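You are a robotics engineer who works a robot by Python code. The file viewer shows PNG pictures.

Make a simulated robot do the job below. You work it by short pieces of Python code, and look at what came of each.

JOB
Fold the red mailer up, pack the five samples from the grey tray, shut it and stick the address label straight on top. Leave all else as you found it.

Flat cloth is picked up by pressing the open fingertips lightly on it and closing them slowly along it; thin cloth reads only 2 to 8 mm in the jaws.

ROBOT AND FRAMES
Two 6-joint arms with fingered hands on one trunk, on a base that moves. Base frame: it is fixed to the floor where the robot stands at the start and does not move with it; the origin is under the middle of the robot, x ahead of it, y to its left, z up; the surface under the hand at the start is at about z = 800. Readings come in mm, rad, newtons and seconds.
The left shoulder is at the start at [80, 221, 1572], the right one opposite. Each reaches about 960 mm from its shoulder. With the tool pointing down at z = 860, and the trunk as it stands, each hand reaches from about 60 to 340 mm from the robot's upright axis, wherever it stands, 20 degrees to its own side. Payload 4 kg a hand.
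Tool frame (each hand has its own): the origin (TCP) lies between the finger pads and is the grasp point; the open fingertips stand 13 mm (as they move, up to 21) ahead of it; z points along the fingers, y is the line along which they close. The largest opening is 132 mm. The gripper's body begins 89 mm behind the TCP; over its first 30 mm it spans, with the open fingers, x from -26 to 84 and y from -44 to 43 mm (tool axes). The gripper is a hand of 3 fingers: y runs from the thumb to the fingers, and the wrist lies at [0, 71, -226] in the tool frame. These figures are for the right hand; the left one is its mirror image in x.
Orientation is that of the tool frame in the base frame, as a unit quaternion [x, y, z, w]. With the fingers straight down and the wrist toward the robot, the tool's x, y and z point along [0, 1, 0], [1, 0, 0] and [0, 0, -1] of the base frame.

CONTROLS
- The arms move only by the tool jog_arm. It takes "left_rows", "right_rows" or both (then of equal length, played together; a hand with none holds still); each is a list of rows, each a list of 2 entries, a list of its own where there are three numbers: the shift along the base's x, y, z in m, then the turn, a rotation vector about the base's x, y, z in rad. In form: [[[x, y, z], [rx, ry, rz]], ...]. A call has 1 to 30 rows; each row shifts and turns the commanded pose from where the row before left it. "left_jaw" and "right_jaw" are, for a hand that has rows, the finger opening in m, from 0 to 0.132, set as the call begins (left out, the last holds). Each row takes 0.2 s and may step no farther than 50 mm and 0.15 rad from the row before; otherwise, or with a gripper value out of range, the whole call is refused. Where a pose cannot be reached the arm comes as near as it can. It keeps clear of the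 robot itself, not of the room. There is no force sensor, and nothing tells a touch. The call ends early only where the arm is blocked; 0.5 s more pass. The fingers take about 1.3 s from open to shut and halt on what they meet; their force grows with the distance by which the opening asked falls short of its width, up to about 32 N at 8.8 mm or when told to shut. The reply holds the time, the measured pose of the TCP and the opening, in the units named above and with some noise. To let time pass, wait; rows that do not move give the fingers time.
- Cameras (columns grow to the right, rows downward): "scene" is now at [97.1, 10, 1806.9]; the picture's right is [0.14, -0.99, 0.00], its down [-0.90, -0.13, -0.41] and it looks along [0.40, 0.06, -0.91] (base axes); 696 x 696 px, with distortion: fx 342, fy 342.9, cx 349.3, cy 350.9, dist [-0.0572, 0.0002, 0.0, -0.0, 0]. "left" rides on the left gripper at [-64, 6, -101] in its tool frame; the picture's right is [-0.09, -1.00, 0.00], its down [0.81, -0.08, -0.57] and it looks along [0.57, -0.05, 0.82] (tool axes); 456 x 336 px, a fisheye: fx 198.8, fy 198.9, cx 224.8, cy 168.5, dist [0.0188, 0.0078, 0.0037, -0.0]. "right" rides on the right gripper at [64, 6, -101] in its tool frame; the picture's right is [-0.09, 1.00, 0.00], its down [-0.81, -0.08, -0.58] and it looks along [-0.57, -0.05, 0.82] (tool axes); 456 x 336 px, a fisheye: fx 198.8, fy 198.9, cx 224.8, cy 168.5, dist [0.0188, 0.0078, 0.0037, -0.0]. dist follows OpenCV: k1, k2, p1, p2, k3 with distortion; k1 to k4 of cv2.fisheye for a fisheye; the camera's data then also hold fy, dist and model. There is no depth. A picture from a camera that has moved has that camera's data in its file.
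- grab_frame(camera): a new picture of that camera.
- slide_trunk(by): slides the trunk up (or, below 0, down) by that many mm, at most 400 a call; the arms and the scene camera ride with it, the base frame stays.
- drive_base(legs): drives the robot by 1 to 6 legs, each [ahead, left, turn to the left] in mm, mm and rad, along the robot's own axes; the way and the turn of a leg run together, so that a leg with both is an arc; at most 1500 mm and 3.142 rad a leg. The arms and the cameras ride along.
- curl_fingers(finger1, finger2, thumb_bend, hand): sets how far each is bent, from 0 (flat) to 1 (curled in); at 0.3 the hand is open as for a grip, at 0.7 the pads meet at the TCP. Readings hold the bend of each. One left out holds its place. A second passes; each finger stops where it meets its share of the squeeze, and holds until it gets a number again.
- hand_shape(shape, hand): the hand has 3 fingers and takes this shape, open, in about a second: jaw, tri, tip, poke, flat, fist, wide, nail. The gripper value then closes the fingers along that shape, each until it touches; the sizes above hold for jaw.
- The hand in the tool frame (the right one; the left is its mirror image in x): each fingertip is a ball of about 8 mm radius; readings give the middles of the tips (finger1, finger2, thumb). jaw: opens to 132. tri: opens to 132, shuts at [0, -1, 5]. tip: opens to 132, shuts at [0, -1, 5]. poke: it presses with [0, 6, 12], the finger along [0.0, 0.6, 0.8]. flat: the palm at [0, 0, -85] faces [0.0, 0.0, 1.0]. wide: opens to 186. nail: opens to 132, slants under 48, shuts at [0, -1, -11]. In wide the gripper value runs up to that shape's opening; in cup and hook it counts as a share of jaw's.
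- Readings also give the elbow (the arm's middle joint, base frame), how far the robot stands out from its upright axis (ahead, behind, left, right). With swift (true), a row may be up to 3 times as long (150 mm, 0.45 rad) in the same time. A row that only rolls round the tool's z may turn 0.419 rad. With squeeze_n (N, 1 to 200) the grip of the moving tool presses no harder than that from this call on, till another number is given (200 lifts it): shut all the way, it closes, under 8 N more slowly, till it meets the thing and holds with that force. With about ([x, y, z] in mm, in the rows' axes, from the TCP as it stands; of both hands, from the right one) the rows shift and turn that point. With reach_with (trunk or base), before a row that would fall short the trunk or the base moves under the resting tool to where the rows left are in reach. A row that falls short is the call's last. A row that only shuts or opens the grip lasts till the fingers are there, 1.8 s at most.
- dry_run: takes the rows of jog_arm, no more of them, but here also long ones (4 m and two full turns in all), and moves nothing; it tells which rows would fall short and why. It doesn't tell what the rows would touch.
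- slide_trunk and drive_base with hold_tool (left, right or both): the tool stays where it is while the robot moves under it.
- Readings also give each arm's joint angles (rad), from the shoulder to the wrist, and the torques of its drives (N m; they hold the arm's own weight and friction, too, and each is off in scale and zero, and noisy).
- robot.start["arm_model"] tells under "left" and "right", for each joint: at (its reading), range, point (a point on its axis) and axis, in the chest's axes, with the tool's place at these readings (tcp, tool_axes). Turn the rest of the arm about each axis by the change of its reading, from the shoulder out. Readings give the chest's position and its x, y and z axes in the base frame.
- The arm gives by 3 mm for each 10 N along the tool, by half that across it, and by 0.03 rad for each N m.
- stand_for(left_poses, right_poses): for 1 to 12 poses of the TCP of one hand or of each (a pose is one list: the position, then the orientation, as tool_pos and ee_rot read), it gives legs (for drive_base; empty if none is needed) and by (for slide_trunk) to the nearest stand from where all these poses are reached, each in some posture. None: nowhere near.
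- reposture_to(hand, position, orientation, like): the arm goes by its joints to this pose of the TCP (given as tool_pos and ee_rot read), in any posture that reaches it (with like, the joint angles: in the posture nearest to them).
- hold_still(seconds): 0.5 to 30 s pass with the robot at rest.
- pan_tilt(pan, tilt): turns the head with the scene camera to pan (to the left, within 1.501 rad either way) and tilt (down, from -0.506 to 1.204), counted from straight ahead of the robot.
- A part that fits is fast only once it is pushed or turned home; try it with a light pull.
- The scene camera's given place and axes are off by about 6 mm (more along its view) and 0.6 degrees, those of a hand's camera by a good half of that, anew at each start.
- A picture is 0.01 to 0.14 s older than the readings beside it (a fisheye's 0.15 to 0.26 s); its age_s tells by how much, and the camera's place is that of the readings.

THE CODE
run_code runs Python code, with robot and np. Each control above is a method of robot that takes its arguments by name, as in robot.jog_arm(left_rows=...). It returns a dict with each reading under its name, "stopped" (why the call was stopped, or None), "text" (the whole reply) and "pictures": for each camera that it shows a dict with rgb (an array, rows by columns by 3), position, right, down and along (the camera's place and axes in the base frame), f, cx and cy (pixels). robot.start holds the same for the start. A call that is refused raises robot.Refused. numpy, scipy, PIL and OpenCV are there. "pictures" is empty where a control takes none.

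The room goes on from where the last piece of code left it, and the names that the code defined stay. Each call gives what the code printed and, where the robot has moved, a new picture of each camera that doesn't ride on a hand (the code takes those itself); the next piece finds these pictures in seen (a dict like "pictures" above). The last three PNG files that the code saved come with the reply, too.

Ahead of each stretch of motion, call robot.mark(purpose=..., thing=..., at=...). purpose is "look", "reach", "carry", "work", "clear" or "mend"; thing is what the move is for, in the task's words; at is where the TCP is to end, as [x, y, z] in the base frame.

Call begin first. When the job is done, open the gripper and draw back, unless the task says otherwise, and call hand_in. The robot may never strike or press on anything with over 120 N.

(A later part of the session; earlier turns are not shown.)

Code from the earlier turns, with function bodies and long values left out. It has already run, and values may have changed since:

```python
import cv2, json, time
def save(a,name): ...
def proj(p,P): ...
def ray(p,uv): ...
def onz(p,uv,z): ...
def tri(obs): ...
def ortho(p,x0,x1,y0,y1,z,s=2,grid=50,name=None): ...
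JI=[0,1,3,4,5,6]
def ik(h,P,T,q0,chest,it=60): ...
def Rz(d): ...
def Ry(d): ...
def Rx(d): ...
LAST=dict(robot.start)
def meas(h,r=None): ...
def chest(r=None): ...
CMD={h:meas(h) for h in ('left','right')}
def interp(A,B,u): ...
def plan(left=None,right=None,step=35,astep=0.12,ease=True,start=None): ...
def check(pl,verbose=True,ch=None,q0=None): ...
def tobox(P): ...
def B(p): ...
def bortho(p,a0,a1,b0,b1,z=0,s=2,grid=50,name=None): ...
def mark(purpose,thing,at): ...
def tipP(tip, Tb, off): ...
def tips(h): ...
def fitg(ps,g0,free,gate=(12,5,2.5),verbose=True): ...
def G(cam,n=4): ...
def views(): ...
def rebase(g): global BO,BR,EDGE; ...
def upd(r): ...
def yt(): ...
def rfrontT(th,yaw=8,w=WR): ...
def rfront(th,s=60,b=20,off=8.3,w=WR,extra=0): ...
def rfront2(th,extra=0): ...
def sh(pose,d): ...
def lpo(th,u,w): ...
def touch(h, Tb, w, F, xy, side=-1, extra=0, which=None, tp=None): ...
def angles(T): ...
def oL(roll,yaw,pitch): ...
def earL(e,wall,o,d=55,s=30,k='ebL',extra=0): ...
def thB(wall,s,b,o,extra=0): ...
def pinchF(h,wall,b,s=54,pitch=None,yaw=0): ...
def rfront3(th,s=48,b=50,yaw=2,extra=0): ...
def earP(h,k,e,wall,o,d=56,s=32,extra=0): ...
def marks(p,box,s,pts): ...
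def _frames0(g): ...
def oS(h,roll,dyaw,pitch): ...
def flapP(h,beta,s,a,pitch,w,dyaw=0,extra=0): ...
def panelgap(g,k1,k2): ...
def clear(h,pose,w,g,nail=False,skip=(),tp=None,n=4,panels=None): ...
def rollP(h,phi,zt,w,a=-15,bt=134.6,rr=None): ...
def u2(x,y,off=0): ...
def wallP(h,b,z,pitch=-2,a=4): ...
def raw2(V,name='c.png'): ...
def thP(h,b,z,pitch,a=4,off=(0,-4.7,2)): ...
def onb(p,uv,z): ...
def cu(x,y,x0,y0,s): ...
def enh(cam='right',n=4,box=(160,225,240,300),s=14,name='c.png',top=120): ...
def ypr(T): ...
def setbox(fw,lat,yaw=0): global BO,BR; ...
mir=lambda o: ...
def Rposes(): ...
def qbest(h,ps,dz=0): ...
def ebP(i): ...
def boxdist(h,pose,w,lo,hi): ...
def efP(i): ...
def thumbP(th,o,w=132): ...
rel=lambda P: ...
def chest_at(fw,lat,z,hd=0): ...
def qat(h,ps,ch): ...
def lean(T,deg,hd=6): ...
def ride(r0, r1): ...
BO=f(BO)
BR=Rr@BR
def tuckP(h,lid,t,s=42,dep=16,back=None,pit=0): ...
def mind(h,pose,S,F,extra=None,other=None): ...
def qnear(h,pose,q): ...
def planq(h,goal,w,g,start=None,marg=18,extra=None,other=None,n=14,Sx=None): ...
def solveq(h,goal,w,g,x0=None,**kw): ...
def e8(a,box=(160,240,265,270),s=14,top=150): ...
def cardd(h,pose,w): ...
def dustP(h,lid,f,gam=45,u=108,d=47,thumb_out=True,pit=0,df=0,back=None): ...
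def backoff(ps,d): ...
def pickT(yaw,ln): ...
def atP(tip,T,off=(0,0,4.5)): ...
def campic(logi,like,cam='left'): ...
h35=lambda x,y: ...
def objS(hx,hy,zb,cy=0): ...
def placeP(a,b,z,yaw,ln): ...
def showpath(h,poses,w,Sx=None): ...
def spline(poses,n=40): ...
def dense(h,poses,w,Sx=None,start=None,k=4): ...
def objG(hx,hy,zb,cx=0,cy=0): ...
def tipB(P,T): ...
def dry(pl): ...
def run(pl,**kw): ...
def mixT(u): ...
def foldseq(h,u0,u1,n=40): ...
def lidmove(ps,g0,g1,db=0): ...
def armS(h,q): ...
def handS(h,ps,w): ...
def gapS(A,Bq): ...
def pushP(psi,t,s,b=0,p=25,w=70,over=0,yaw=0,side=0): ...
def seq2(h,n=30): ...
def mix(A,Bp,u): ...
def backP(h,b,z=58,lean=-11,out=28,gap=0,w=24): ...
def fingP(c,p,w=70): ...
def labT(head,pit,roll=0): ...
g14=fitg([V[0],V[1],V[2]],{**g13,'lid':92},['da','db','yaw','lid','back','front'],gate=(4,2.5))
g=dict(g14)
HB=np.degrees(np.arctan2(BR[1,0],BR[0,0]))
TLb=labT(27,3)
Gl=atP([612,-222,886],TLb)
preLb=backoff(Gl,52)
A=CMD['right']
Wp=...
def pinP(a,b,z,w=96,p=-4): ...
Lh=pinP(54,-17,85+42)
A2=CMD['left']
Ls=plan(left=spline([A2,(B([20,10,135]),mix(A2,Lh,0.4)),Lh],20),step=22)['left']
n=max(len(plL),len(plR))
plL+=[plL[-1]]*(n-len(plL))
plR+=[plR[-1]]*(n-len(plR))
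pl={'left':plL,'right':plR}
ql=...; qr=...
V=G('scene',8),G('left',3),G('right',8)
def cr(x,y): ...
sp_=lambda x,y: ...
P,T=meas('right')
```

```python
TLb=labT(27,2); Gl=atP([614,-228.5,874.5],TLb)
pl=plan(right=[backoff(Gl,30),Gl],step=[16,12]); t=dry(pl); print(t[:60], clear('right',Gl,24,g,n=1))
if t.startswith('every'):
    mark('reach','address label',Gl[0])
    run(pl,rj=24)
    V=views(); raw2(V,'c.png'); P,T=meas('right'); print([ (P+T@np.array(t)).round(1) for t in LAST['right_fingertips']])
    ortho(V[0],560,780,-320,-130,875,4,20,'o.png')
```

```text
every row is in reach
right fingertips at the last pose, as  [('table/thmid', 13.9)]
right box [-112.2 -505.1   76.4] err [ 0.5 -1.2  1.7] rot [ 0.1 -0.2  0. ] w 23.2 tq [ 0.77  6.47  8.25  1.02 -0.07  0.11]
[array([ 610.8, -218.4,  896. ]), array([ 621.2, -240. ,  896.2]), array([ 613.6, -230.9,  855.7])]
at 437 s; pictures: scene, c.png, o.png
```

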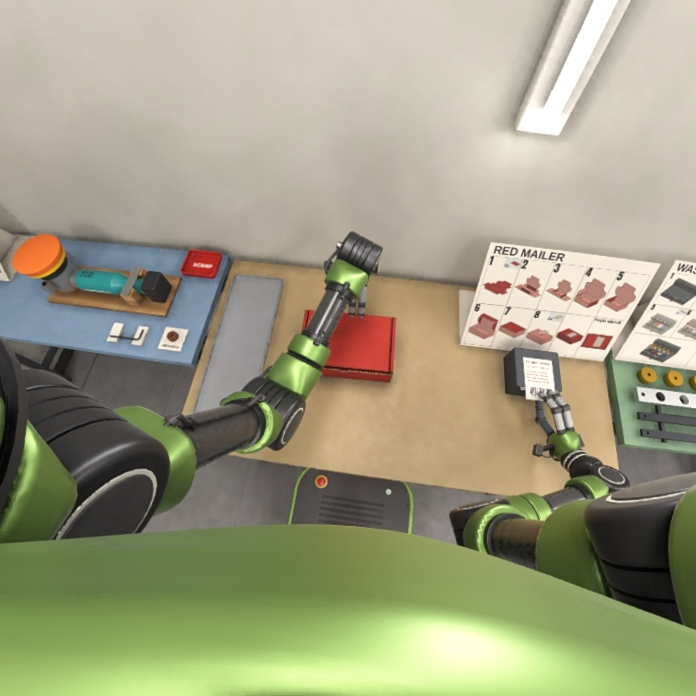

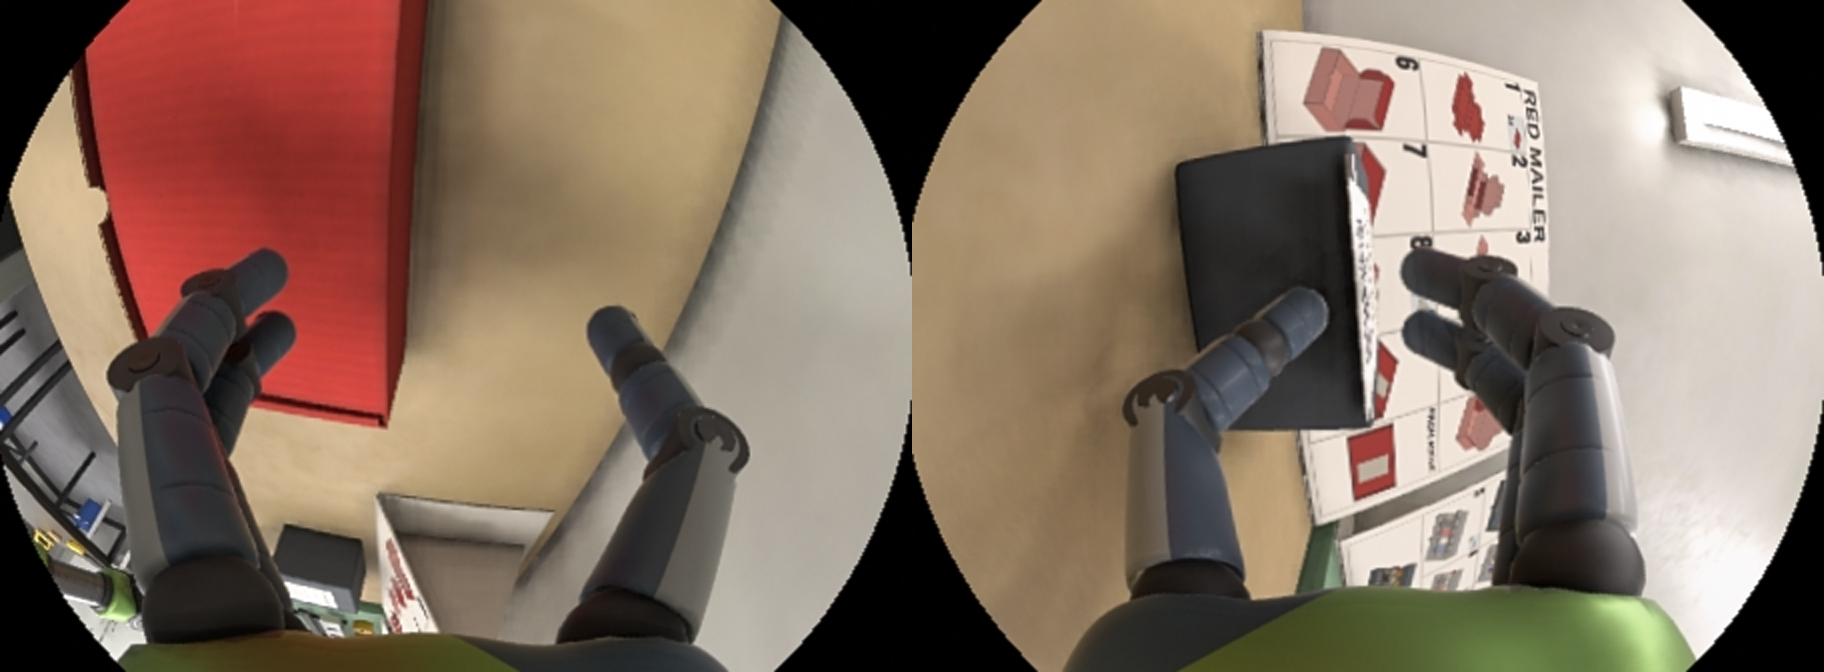

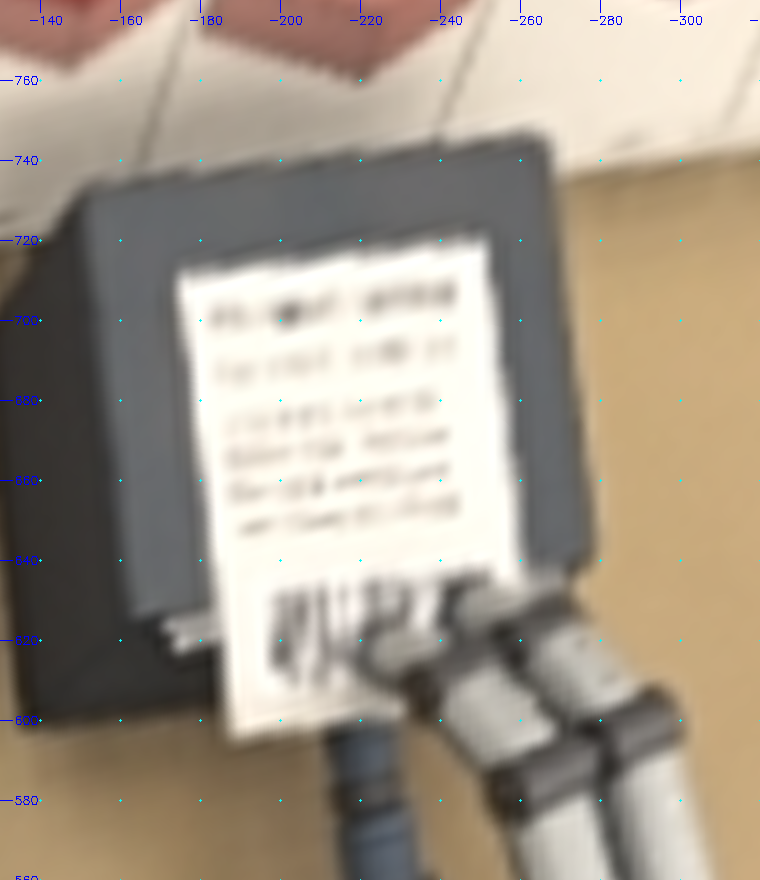

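```python
run({'right':[CMD['right']]},rj=0,squeeze_n=15)
print(LAST['right_fingertips'])
Vp=views(); 
A=CMD['right']
mark('carry','address label',B([-25,-17,125]))
l1=(A[0]+[-1,0,10],A[1]); l2=(A[0]+[-4,4,38],A[1])
pl=plan(right=[l1,l2],step=[8,18]); print(dry(pl)[:30])
run(pl)
V=G('scene',6),G('left',3),G('right',3)
save(np.hstack([cv2.resize(x[2]['rgb'],None,fx=2,fy=2,interpolation=cv2.INTER_CUBIC) for x in (Vp,V)]),'c.png'); print(LAST['right_fingertips'])
ortho(V[0],560,780,-320,-130,905,4,20,'o.png')
```

```text
right box [-112.1 -504.5   75.8] err [ 0.6 -0.6  1.1] rot [ 0.  -0.1  0.1] w 0.0 tq [ 1.47  6.71  8.38  0.76 -0.11  0.13]
[[11.8, 6.4, 5.0], [-11.1, 6.1, 5.4], [-0.1, -7.4, 2.7]]
every row is in reach
right fi
right box [-117.2 -500.2  112.4] err [-1.1 -0.8 -0.3] rot [ 0.  0. -0.] w 0.0 tq [ 2.    6.94  8.4   1.18 -0.23  0.09]
[[11.8, 6.4, 5.0], [-11.1, 6.1, 5.4], [0.7, -5.8, 2.8]]
at 440 s; pictures: scene, c.png, o.png
```

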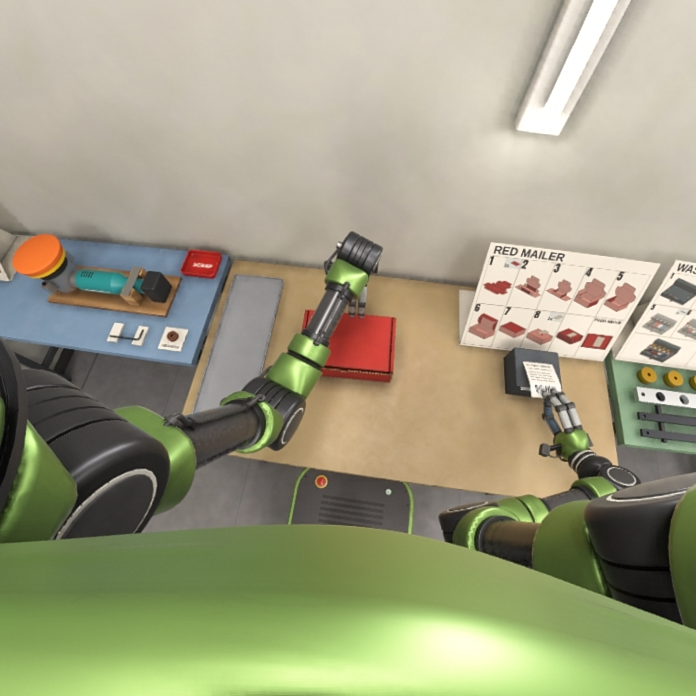

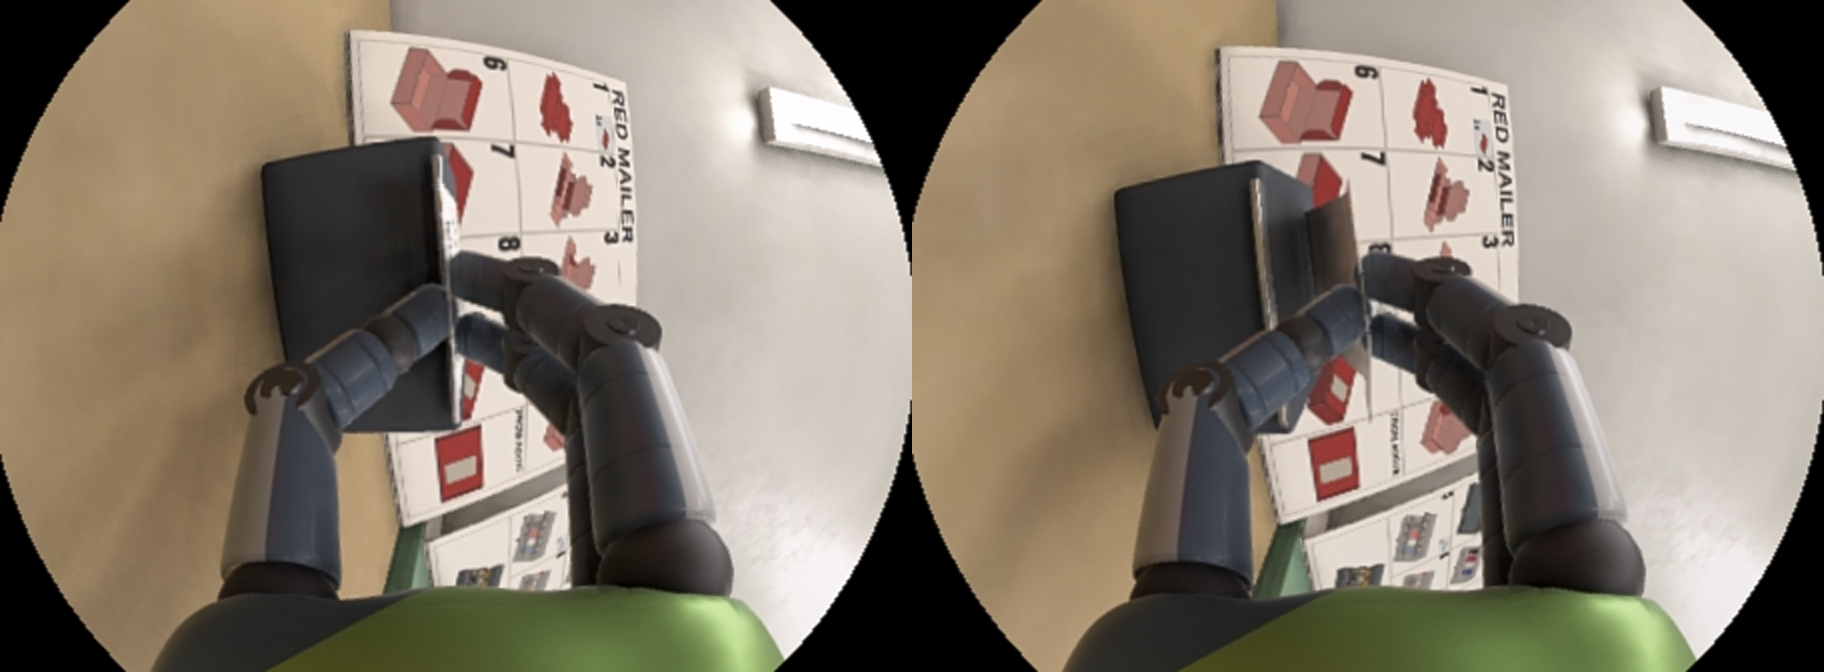

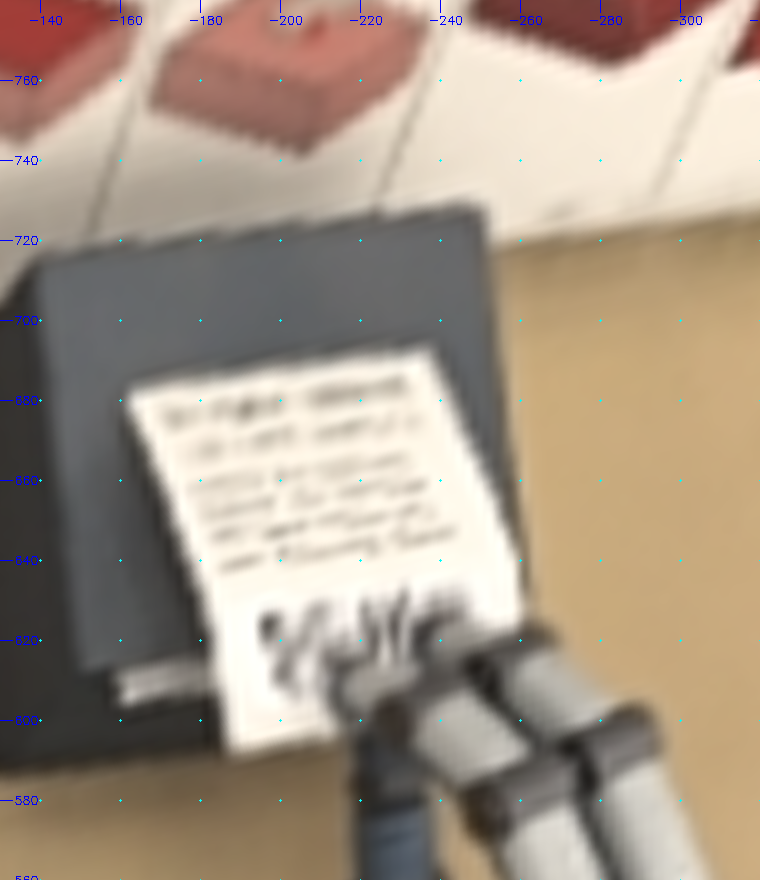

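```python
Rr=G('right',10); Ll=G('left',10); Sc=G('scene',10)
save(np.clip((cv2.resize(Rr['rgb'][70:230,150:270],None,fx=6,fy=6,interpolation=cv2.INTER_CUBIC)/255.)**0.7*270,0,255).astype(np.uint8),'a.png')
save(cv2.resize(Ll['rgb'][255:336,60:200],None,fx=8,fy=8,interpolation=cv2.INTER_CUBIC),'b.png')
sp_=lambda x,y: proj(V[0],np.array([x,y,905.]))
for nm,sc,rc in (('nl',(591,-187),(1351,182)),('fl',(683,-161),(1307,213)),('k1',(625,-182),(1347,194))):
    X,e=tri([(V[0],sp_(*sc)),(V[2],u2(*rc,912))]); print(nm,X.round(1),e)
print(onz(V[0],sp_(683,-161),875),onz(V[0],sp_(693,-237),875))
```

```text
nl [ 589.  -186.6  913.2] [array([ 1.4, -0.2]), array([-3.2, -4.5])]
fl [ 698.2 -174.8  878.9] [array([ 1. , -0.2]), array([-1.3, -1.8])]
k1 [ 624.2 -182.7  909. ] [array([ 1. , -0.2]), array([-1.8, -2.6])]
[ 699.07 -173.88  875.  ] [ 709.44 -252.76  875.  ]
at 440 s; pictures: a.png, b.png
```

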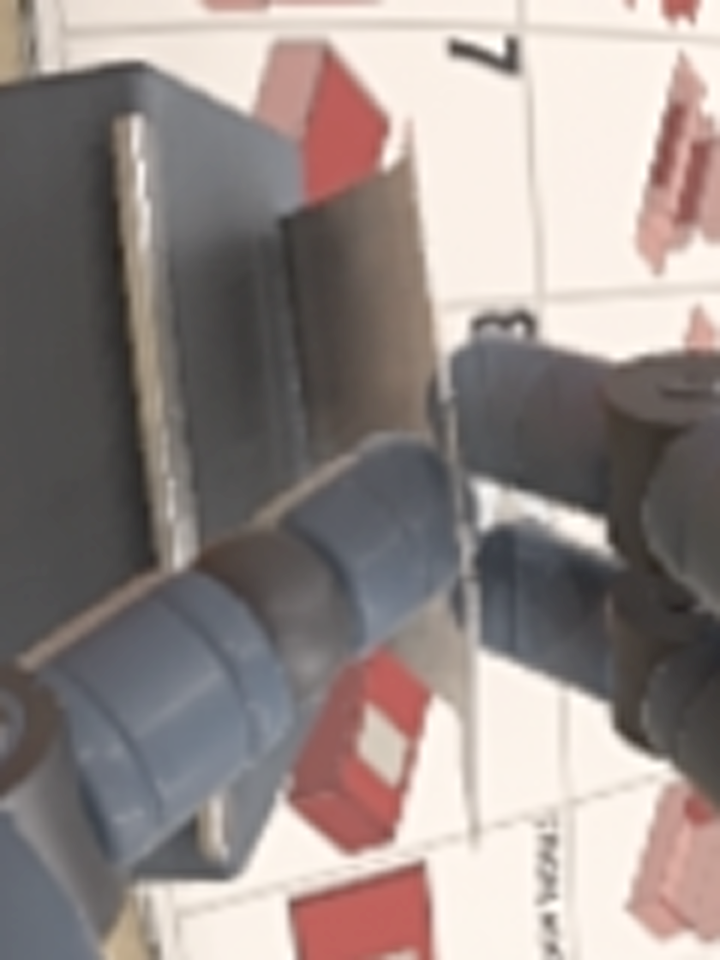

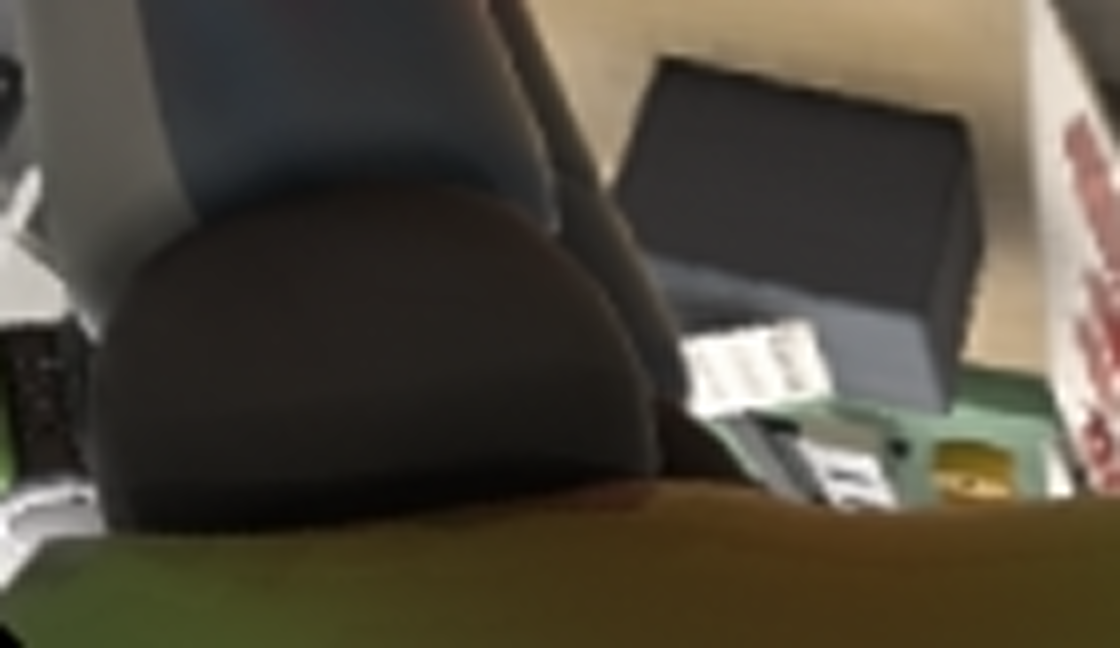

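```python
def labP(a,b,z,pit,dh=0):
    # pinch point at box (a,b,z); hand 20.5 deg off the label's axis; pitched about the label's width axis
    Tb=Rz(dh)@Ry(pit)@labT(20.3,2)
    return tipP((a,b,z),Tb,(0,0,4.5))
print((Ry(20)@np.array([1,0,0])))
Hv=labP(-72,-18,160,20); print(qat('right',Hv,chest()),qat('right',labP(-35,-18,108,22),chest()),clear('right',labP(-35,-18,108,22),0,g),clear('right',labP(-35,-18,108,22),12,g))
A=CMD['right']
for xm,ph,hd in ((640,24,10),(655,30,8),(660,35,12)):
    Wp=[A,(A[0]+[2,10,45],mix(A,Hv,0.2)),(np.array([xm-8,-120,1000.]),Rz(hd)@BR@Ry(ph*0.8)@labT(20.3,2)),(np.array([xm,10,1005.]),Rz(hd)@BR@Ry(ph)@labT(20.3,2)),(np.array([xm-35,160,985.]),Rz(hd*0.4)@BR@Ry((ph+20)/2)@labT(20.3,2)),Hv]
    pl=plan(right=spline(Wp,60),step=36,astep=0.12); check(pl); print(xm,dry(pl).split('\n')[0][:200], min(cardd('right',p,0) for p in pl['right']))
```

```text
[ 0.94  0.   -0.34]
[-0.85 -0.35  2.06 -0.14 -1.21  0.51] [-0.74 -0.26  1.86 -0.06 -1.11  0.41] [('front/thmid', -4.5), ('lid/thmid', 0.6), ('tuck/thmid', 0.6), ('base/thmid', 70.3)] [('front/thmid', -8.0), ('tuck/thmid', -2.8), ('lid/thmid', -2.8), ('base/thmid', 66.8)]
right 17 rows; q end [-0.85 -0.34  2.06 -0.14 -1.21  0.51] min [-0.85 -0.44  1.66 -0.14 -1.81 -1.64] max [ 1.21 -0.19  2.24  0.82 -1.21  0.51] maxdq 0.19  
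640 every row is in reach (162, 'f2tip')
right 17 rows; q end [-0.85 -0.34  2.06 -0.14 -1.21  0.51] min [-0.85 -0.38  1.66 -0.14 -1.85 -1.64] max [ 1.21 -0.17  2.22  0.82 -1.21  0.51] maxdq 0.18  
655 every row is in reach (148, 'f2tip')
right 18 rows; q end [-0.85 -0.34  2.06 -0.14 -1.21  0.51] min [-0.85 -0.36  1.66 -0.14 -1.97 -1.64] max [ 1.21 -0.11  2.2   0.82 -1.21  0.51] maxdq 0.19  
660 every row is in reach (143, 'f2tip')
at 440 s; pictures: scene
```

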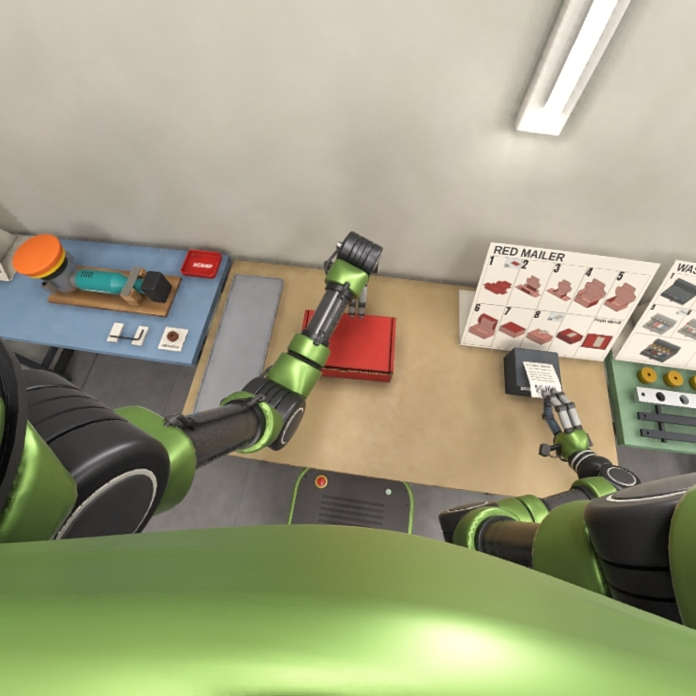

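```python
Hv=labP(-62,-18,172,20)
Wp=[A,(A[0]+[2,6,55],mix(A,Hv,0.2)),(np.array([632,-120,1005.]),Rz(10)@BR@Ry(19)@labT(20.3,2)),(np.array([640,10,1010.]),Rz(10)@BR@Ry(24)@labT(20.3,2)),(np.array([608,160,995.]),Rz(4)@BR@Ry(22)@labT(20.3,2)),Hv]
pl=plan(right=spline(Wp,60),step=34,astep=0.12); t=dry(pl); print(t[:30])
qr=qnear('right',Hv,np.array([-0.85,-0.35,0,2.06,-0.14,-1.21,0.5])); print(gapS(np.vstack([armS('right',qr),handS('right',Hv,0)]),np.vstack([armS('left',np.array(LAST['left_joint angles'])),handS('left',CMD['left'],96)])))
if t.startswith('every'):
    run(pl)
    upd(robot.hold_still(seconds=0.5))
    V=G('scene',6),G('left',6),G('right',6); raw2(V,'c.png'); save(cv2.resize(V[0]['rgb'][285:405,285:415],None,fx=8,fy=8,interpolation=cv2.INTER_CUBIC),'s.png')
```

```text
every row is in reach
right fi
50.99236479141882
right box [-66.6 -19.6 174.1] err [-0.7 -0.1  0.5] rot [-0.3 -0.  -0.2] w 0.0 tq [ 1.59  3.53  9.42 -0.02  0.56  0.09]
at 444 s; pictures: scene, c.png, s.png
```

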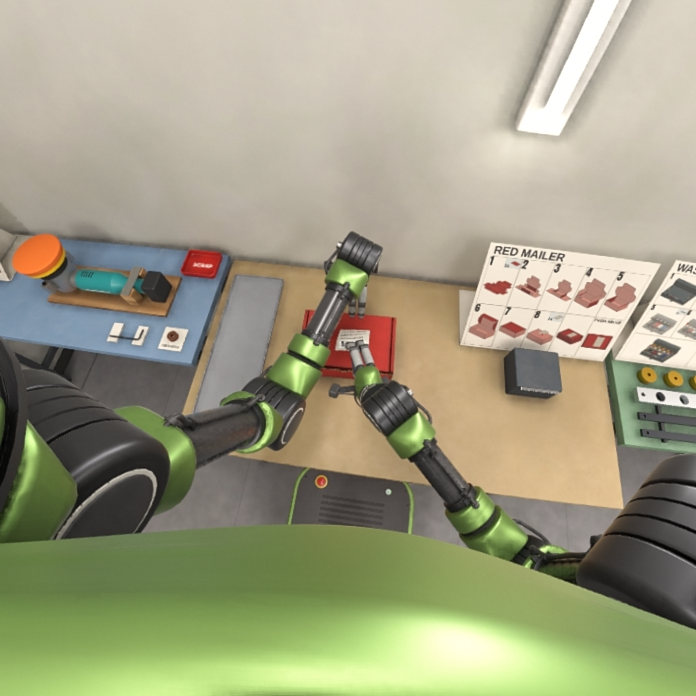

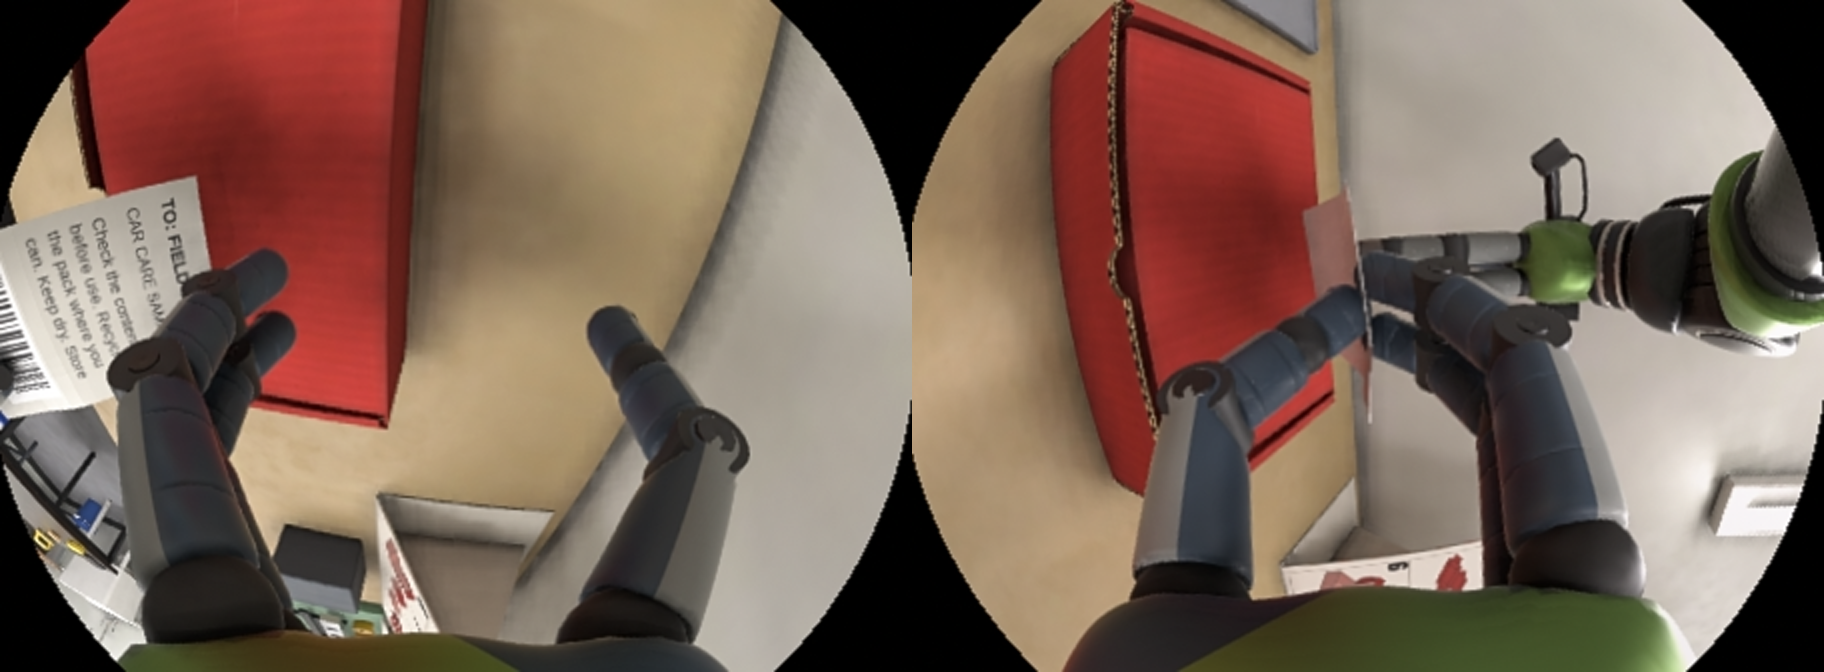

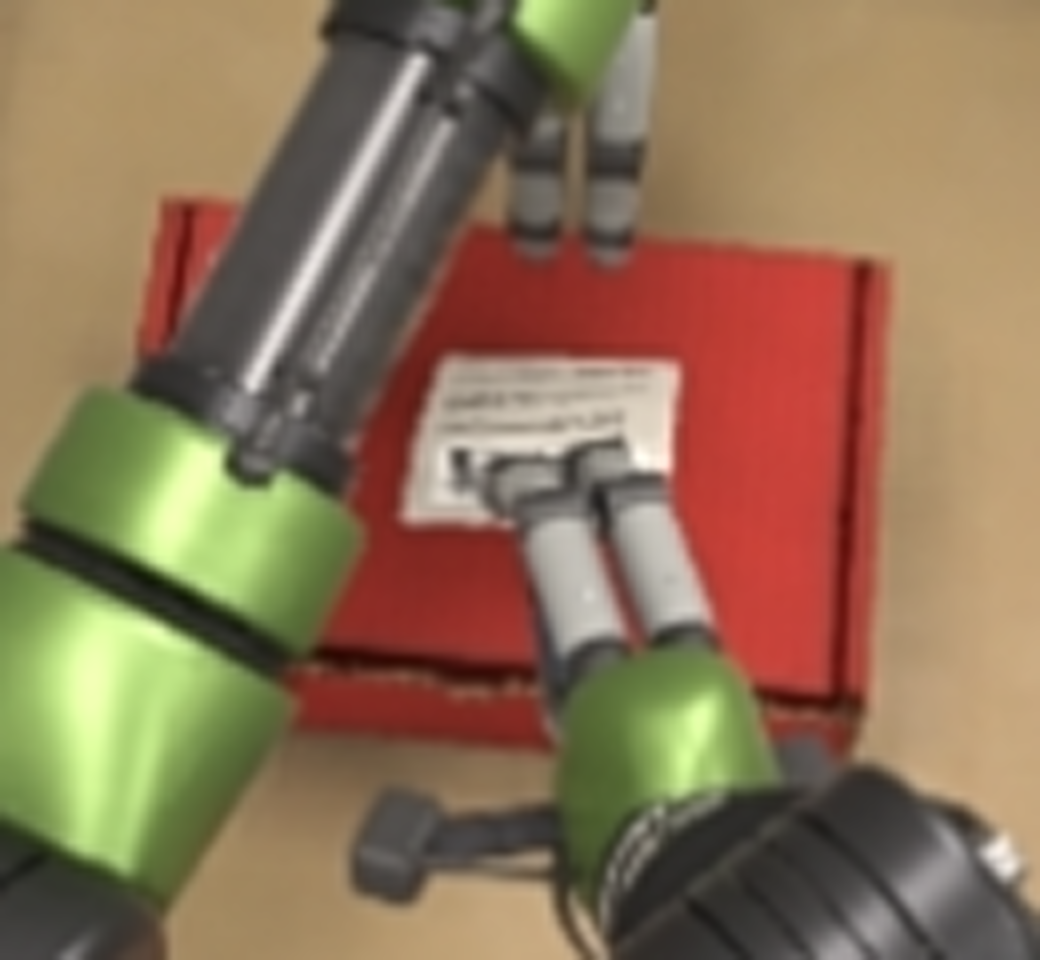

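```python
def sc8(x,y): return (285+(x+.5)/8-.5,285+(y+.5)/8-.5)
X,e=tri([(V[1],u2(197,177)),(V[2],u2(1303,210,912))]); print('fl L+R',tobox(X).round(1),e)
X2,e=tri([(V[0],sc8(441,354)),(V[1],u2(197,177)),(V[2],u2(1303,210,912))]); print('fl all',tobox(X2).round(1),e)
X,e=tri([(V[0],sc8(401,520)),(V[2],u2(1346,184,912))]); print('nl',tobox(X).round(1),e)
save(np.hstack([cv2.resize(V[1]['rgb'][75:225,0:125],None,fx=7,fy=7,interpolation=cv2.INTER_CUBIC),cv2.resize(V[2]['rgb'][75:225,165:265],None,fx=7,fy=7,interpolation=cv2.INTER_CUBIC)]),'a.png')
g15=fitg([V[1],V[2]],g,['da','db','yaw','front','back'],gate=(4,2.5))
print([onb(V[0],sc8(x,y),78).round(1) for x,y in ((163,199),(889,262),(862,712))])
print(tips('right'))
```

```text
fl L+R [ 15.5  19.7 107.1] [array([-0.2, -1.1]), array([0.2, 0.7])]
fl all [ 15.3  21.3 107.3] [array([ 1.2, -0.1]), array([-0.9, -3.3]), array([ 0.1, -0.7])]
nl [-76.5  21.5 178.1] [array([ 1.1, -0. ]), array([-0.4, -4.5])]
{'da': -0.0, 'db': 0.2, 'yaw': -0.6, 'front': 86.2, 'back': 90.0} n [275, 700] of [325, 726] rms 0.54
[array([ 81.4, 130. ,  78. ]), array([  80.1, -122.4,   78. ]), array([ -84.9, -120.6,   78. ])]
[[-63.55  -7.15 179.64]
 [-55.88 -28.51 176.54]
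 [-66.42 -18.49 167.81]]
at 444 s; pictures: a.png
```

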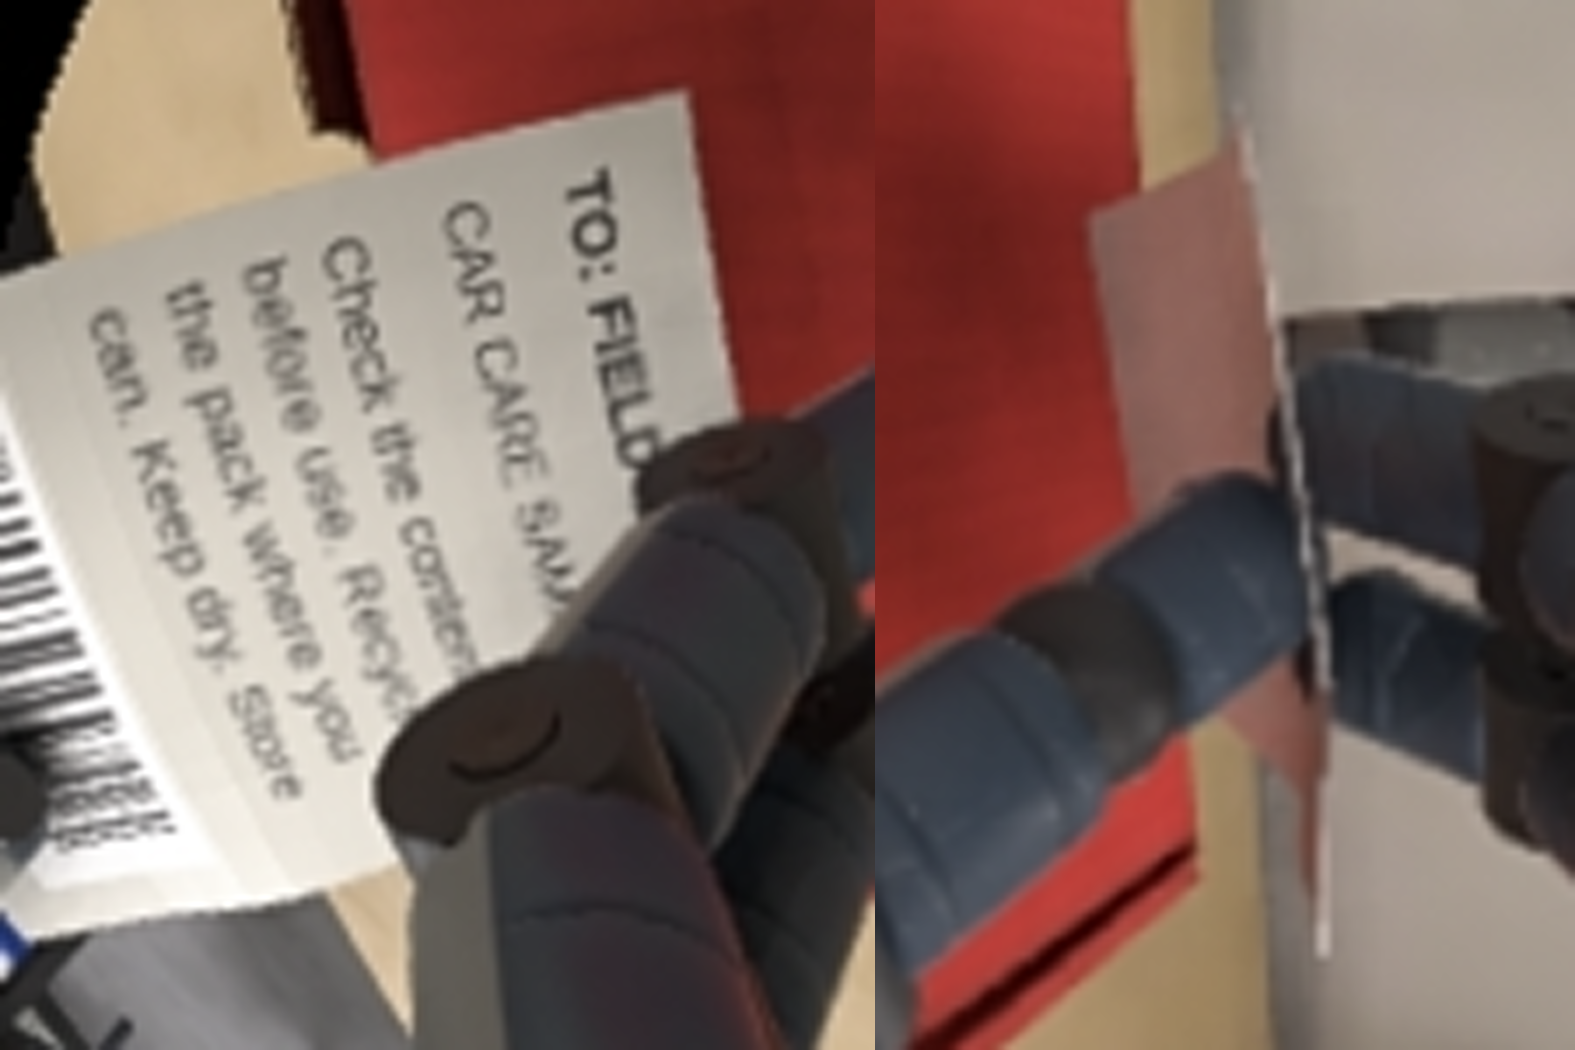

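```python
cl=lambda x,y:((x+.5)/7-.5,75+(y+.5)/7-.5); cr=lambda x,y:(165+(x-875+.5)/7-.5,75+(y+.5)/7-.5)
def pn(p,a,b): n=np.cross(ray(p,a),ray(p,b)); return n/np.linalg.norm(n)
n1=pn(V[1],cl(688,92),cl(740,410)); n2=pn(V[2],cr(1090,216),cr(1138,520)); n3=pn(V[0],sc8(441,354),sc8(681,365))
for a,b in ((n1,n2),(n1,n3),(n2,n3)):
    d=BR.T@np.cross(a,b); print(np.round(np.linalg.norm(d),2),(d/d[1]).round(3))
# left long edge: plane from the left camera and from the scene
m1=pn(V[1],cl(688,92),cl(0,278)); print(BR.T@m1)
# box edges as seen by the left camera
print([onb(V[1],u2(x,y),77).round(1) for x,y in ((400,2),(387,200),(385,414))],[onb(V[2],u2(x,y,912),77).round(1) for x,y in ((1127,27),(1308,93),(1134,240))])
Lp=V[1]
# near-right region: right edge points in the left camera
print(tobox(tri([(V[1],cl(690,93)),(V[2],cr(1090,216))])[0]))
```

```text
0.99 [-0.03  1.   -0.06]
0.91 [-0.02  1.   -0.05]
0.51 [-0.    1.   -0.08]
[-0.1   0.98 -0.15]
[array([80.3, 77.5, 77. ]), array([79.1,  2.5, 77. ]), array([  77.4, -115.9,   77. ])] [array([-76., 112.,  77.]), array([ 82.5, 116.1,  77. ]), array([-75.7,  13.2,  77. ])]
[ 15.44  19.44 107.07]
at 444 s; pictures: none, as the robot has not moved
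```

```python
def labP2(a,b,z,pit):
    Tb=Rz(-1.8)@Ry(pit-20)@Rx(3.1)@Ry(20)@labT(20.3,2)
    return tipP((a,b,z),Tb,(0,0,4.5))
print(Rx(3.1)@np.array([0,1,0]))
W=[labP2(-30,-18.5,156,20),labP2(-17.5,-18.5,143,20),labP2(-18,-18.5,137,21),labP2(-22.5,-18.5,127,24),labP2(-27.5,-18.5,118,27)]
print(clear('right',W[-1],0,g,n=2),clear('right',W[-1],12,g,n=2))
pl=plan(right=W,step=[22,12,6,7,7]); print(dry(pl)[:25])
Lp=pinP(53,-18,84); ql=qnear('left',Lp,np.array(LAST['left_joint angles'])); qr=qnear('right',W[-1],np.array(LAST['right_joint angles']))
print(gapS(np.vstack([armS('right',qr),handS('right',W[-1],12)]),np.vstack([armS('left',ql),handS('left',Lp,96)])),gapS(np.vstack([armS('right',qr),handS('right',W[1],12)]),np.vstack([armS('left',np.array(LAST['left_joint angles'])),handS('left',CMD['left'],96)])))
mark('carry','address label',W[-1][0])
run(pl)
V=G('scene',4),G('left',6),G('right',6); raw2(V,'c.png')
save(np.hstack([bortho(V[1],-100,100,-140,100,76.5,3.5,20),bortho(V[0],-100,100,-140,100,76.5,3.5,20)]),'o.png')
```

```text
[0.   1.   0.05]
[('front/thmid', 10.0), ('tuck/thmid', 11.0)] [('front/thmid', 6.0), ('tuck/thmid', 8.7)]
every row is in reach
rig
45.32794081904049 40.84457444426714
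right box [-32.5 -20.3 120.1] err [-1.2 -0.3  0.1] rot [ 0.1  0.  -0.3] w 0.0 tq [1.46 6.49 9.28 0.16 0.65 0.08]
at 446 s; pictures: scene, c.png, o.png
```

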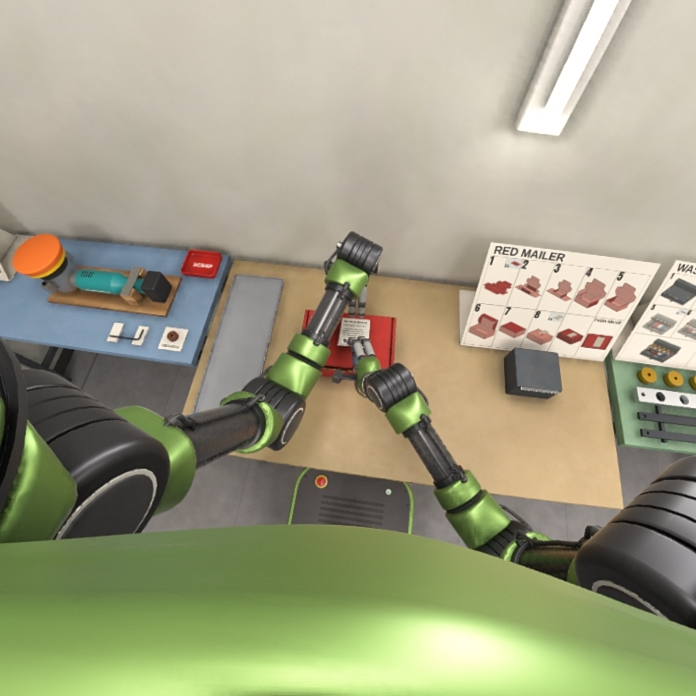

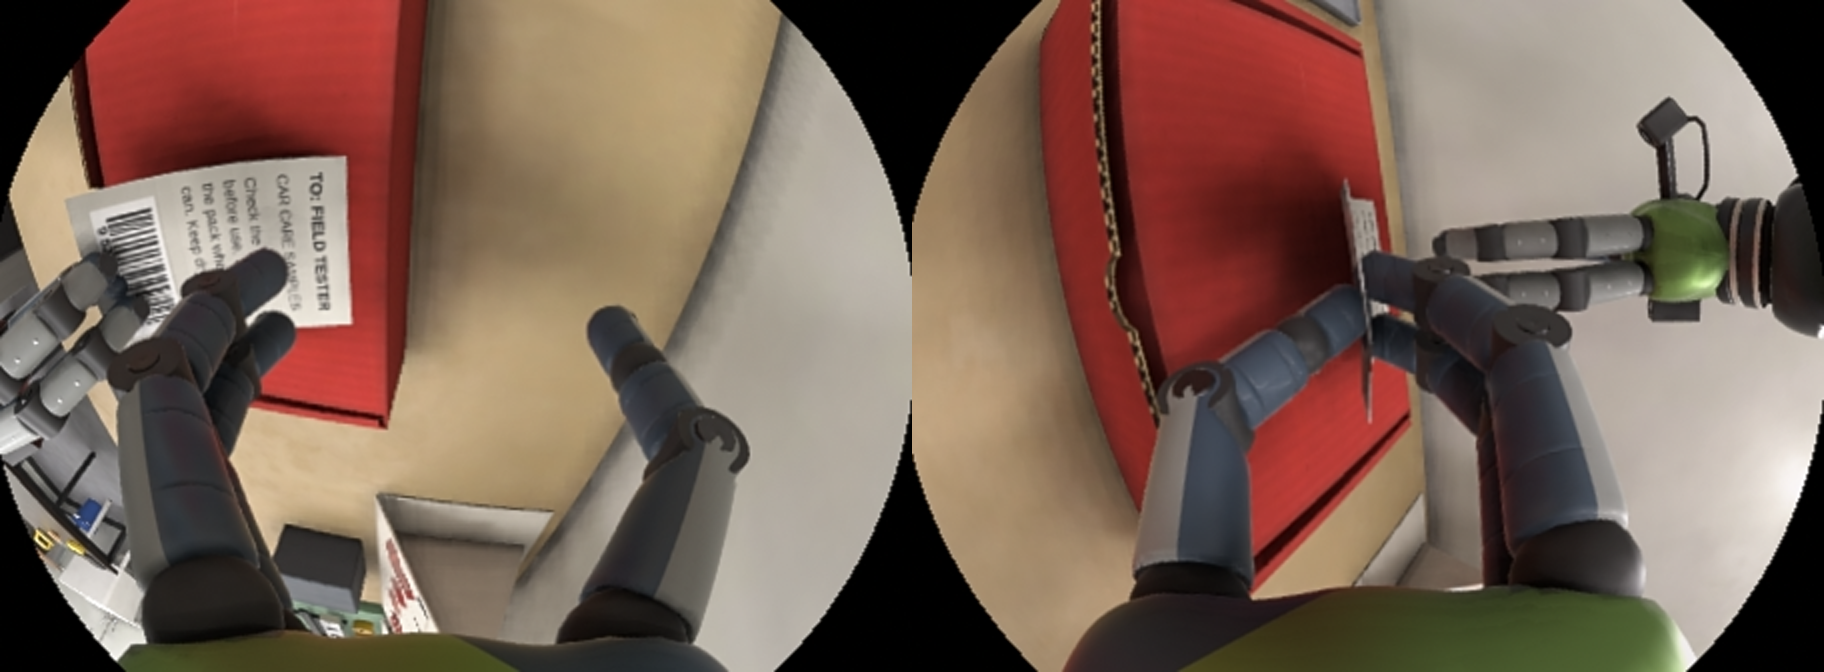

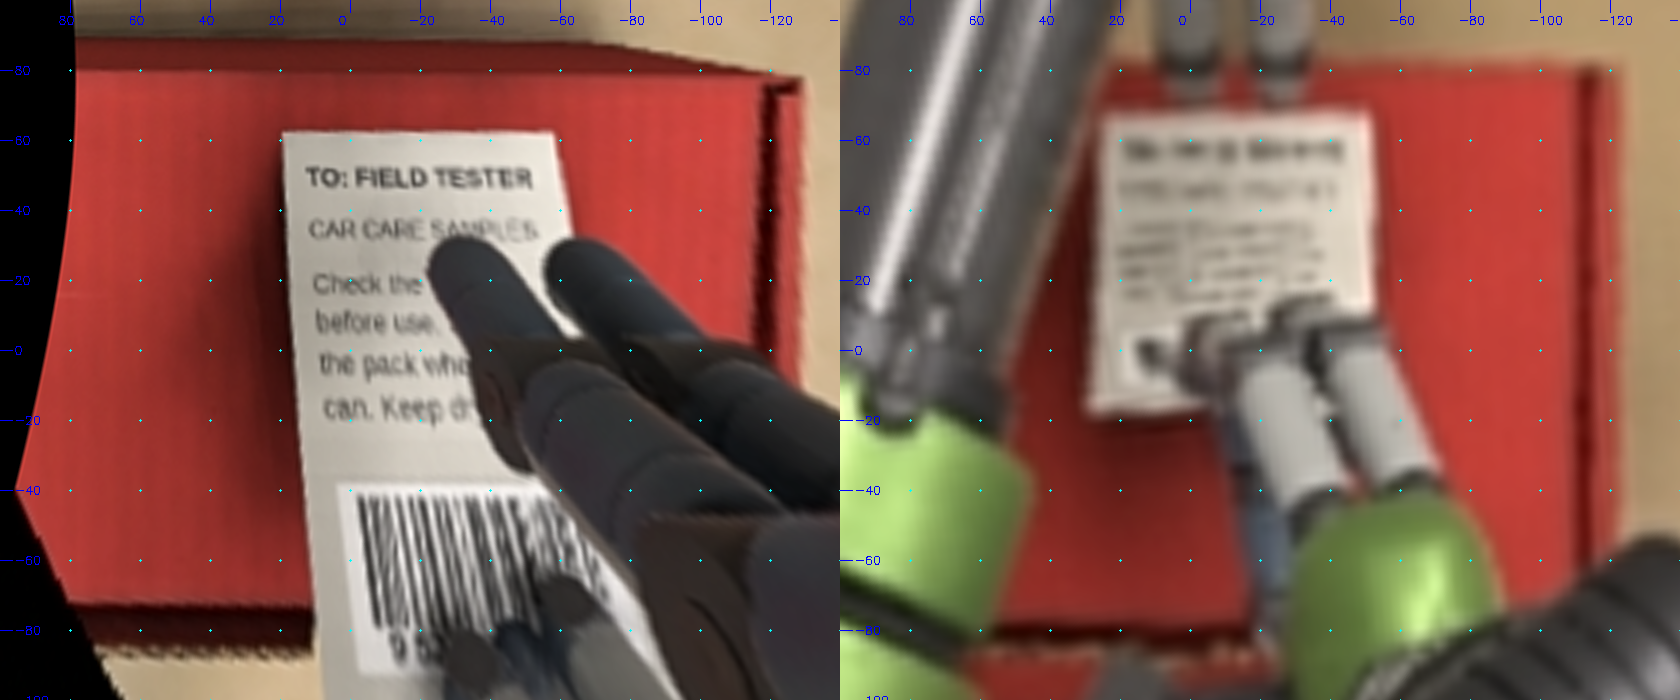

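```python
Lp=pinP(55,-17,83); 
plL=plan(left=[pinP(55,-17,98),Lp],step=[16,6])['left']
Rn=labP2(-25.5,-18.5,114.5,28); A=CMD['right']; n=len(plL)
plR=[interp(A,Rn,np.clip((i+1-(n-4))/3,0,1)) for i in range(n)]
mark('work','address label: press its far end on',Lp[0])
run({'left':plL,'right':plR})
print(tips('left'))
V=G('scene',4),G('left',6),G('right',6); raw2(V,'c.png')
save(np.hstack([bortho(V[1],-100,100,-140,100,76.5,3.5,20),bortho(V[0],-100,100,-140,100,76.5,3.5,20)]),'o.png')
```

```text
left box [110.8 -19.4  87.2] err [-0.4 -2.4  3.1] rot [ 0.2  0.5 -0.3] w 95.8 tq [-1.04 11.73  4.75 -0.01  0.23  0.04]
right box [-29.3 -19.9 118.2] err [-0.1  0.1  1.7] rot [ 0.1 -0.4 -0.1] w 0.0 tq [0.65 5.46 9.68 0.17 0.6  0.  ]
[[ 53.75  -7.92  86.75]
 [ 53.61 -31.32  86.68]
 [166.58 -19.28  78.46]]
at 448 s; pictures: scene, c.png, o.png
```

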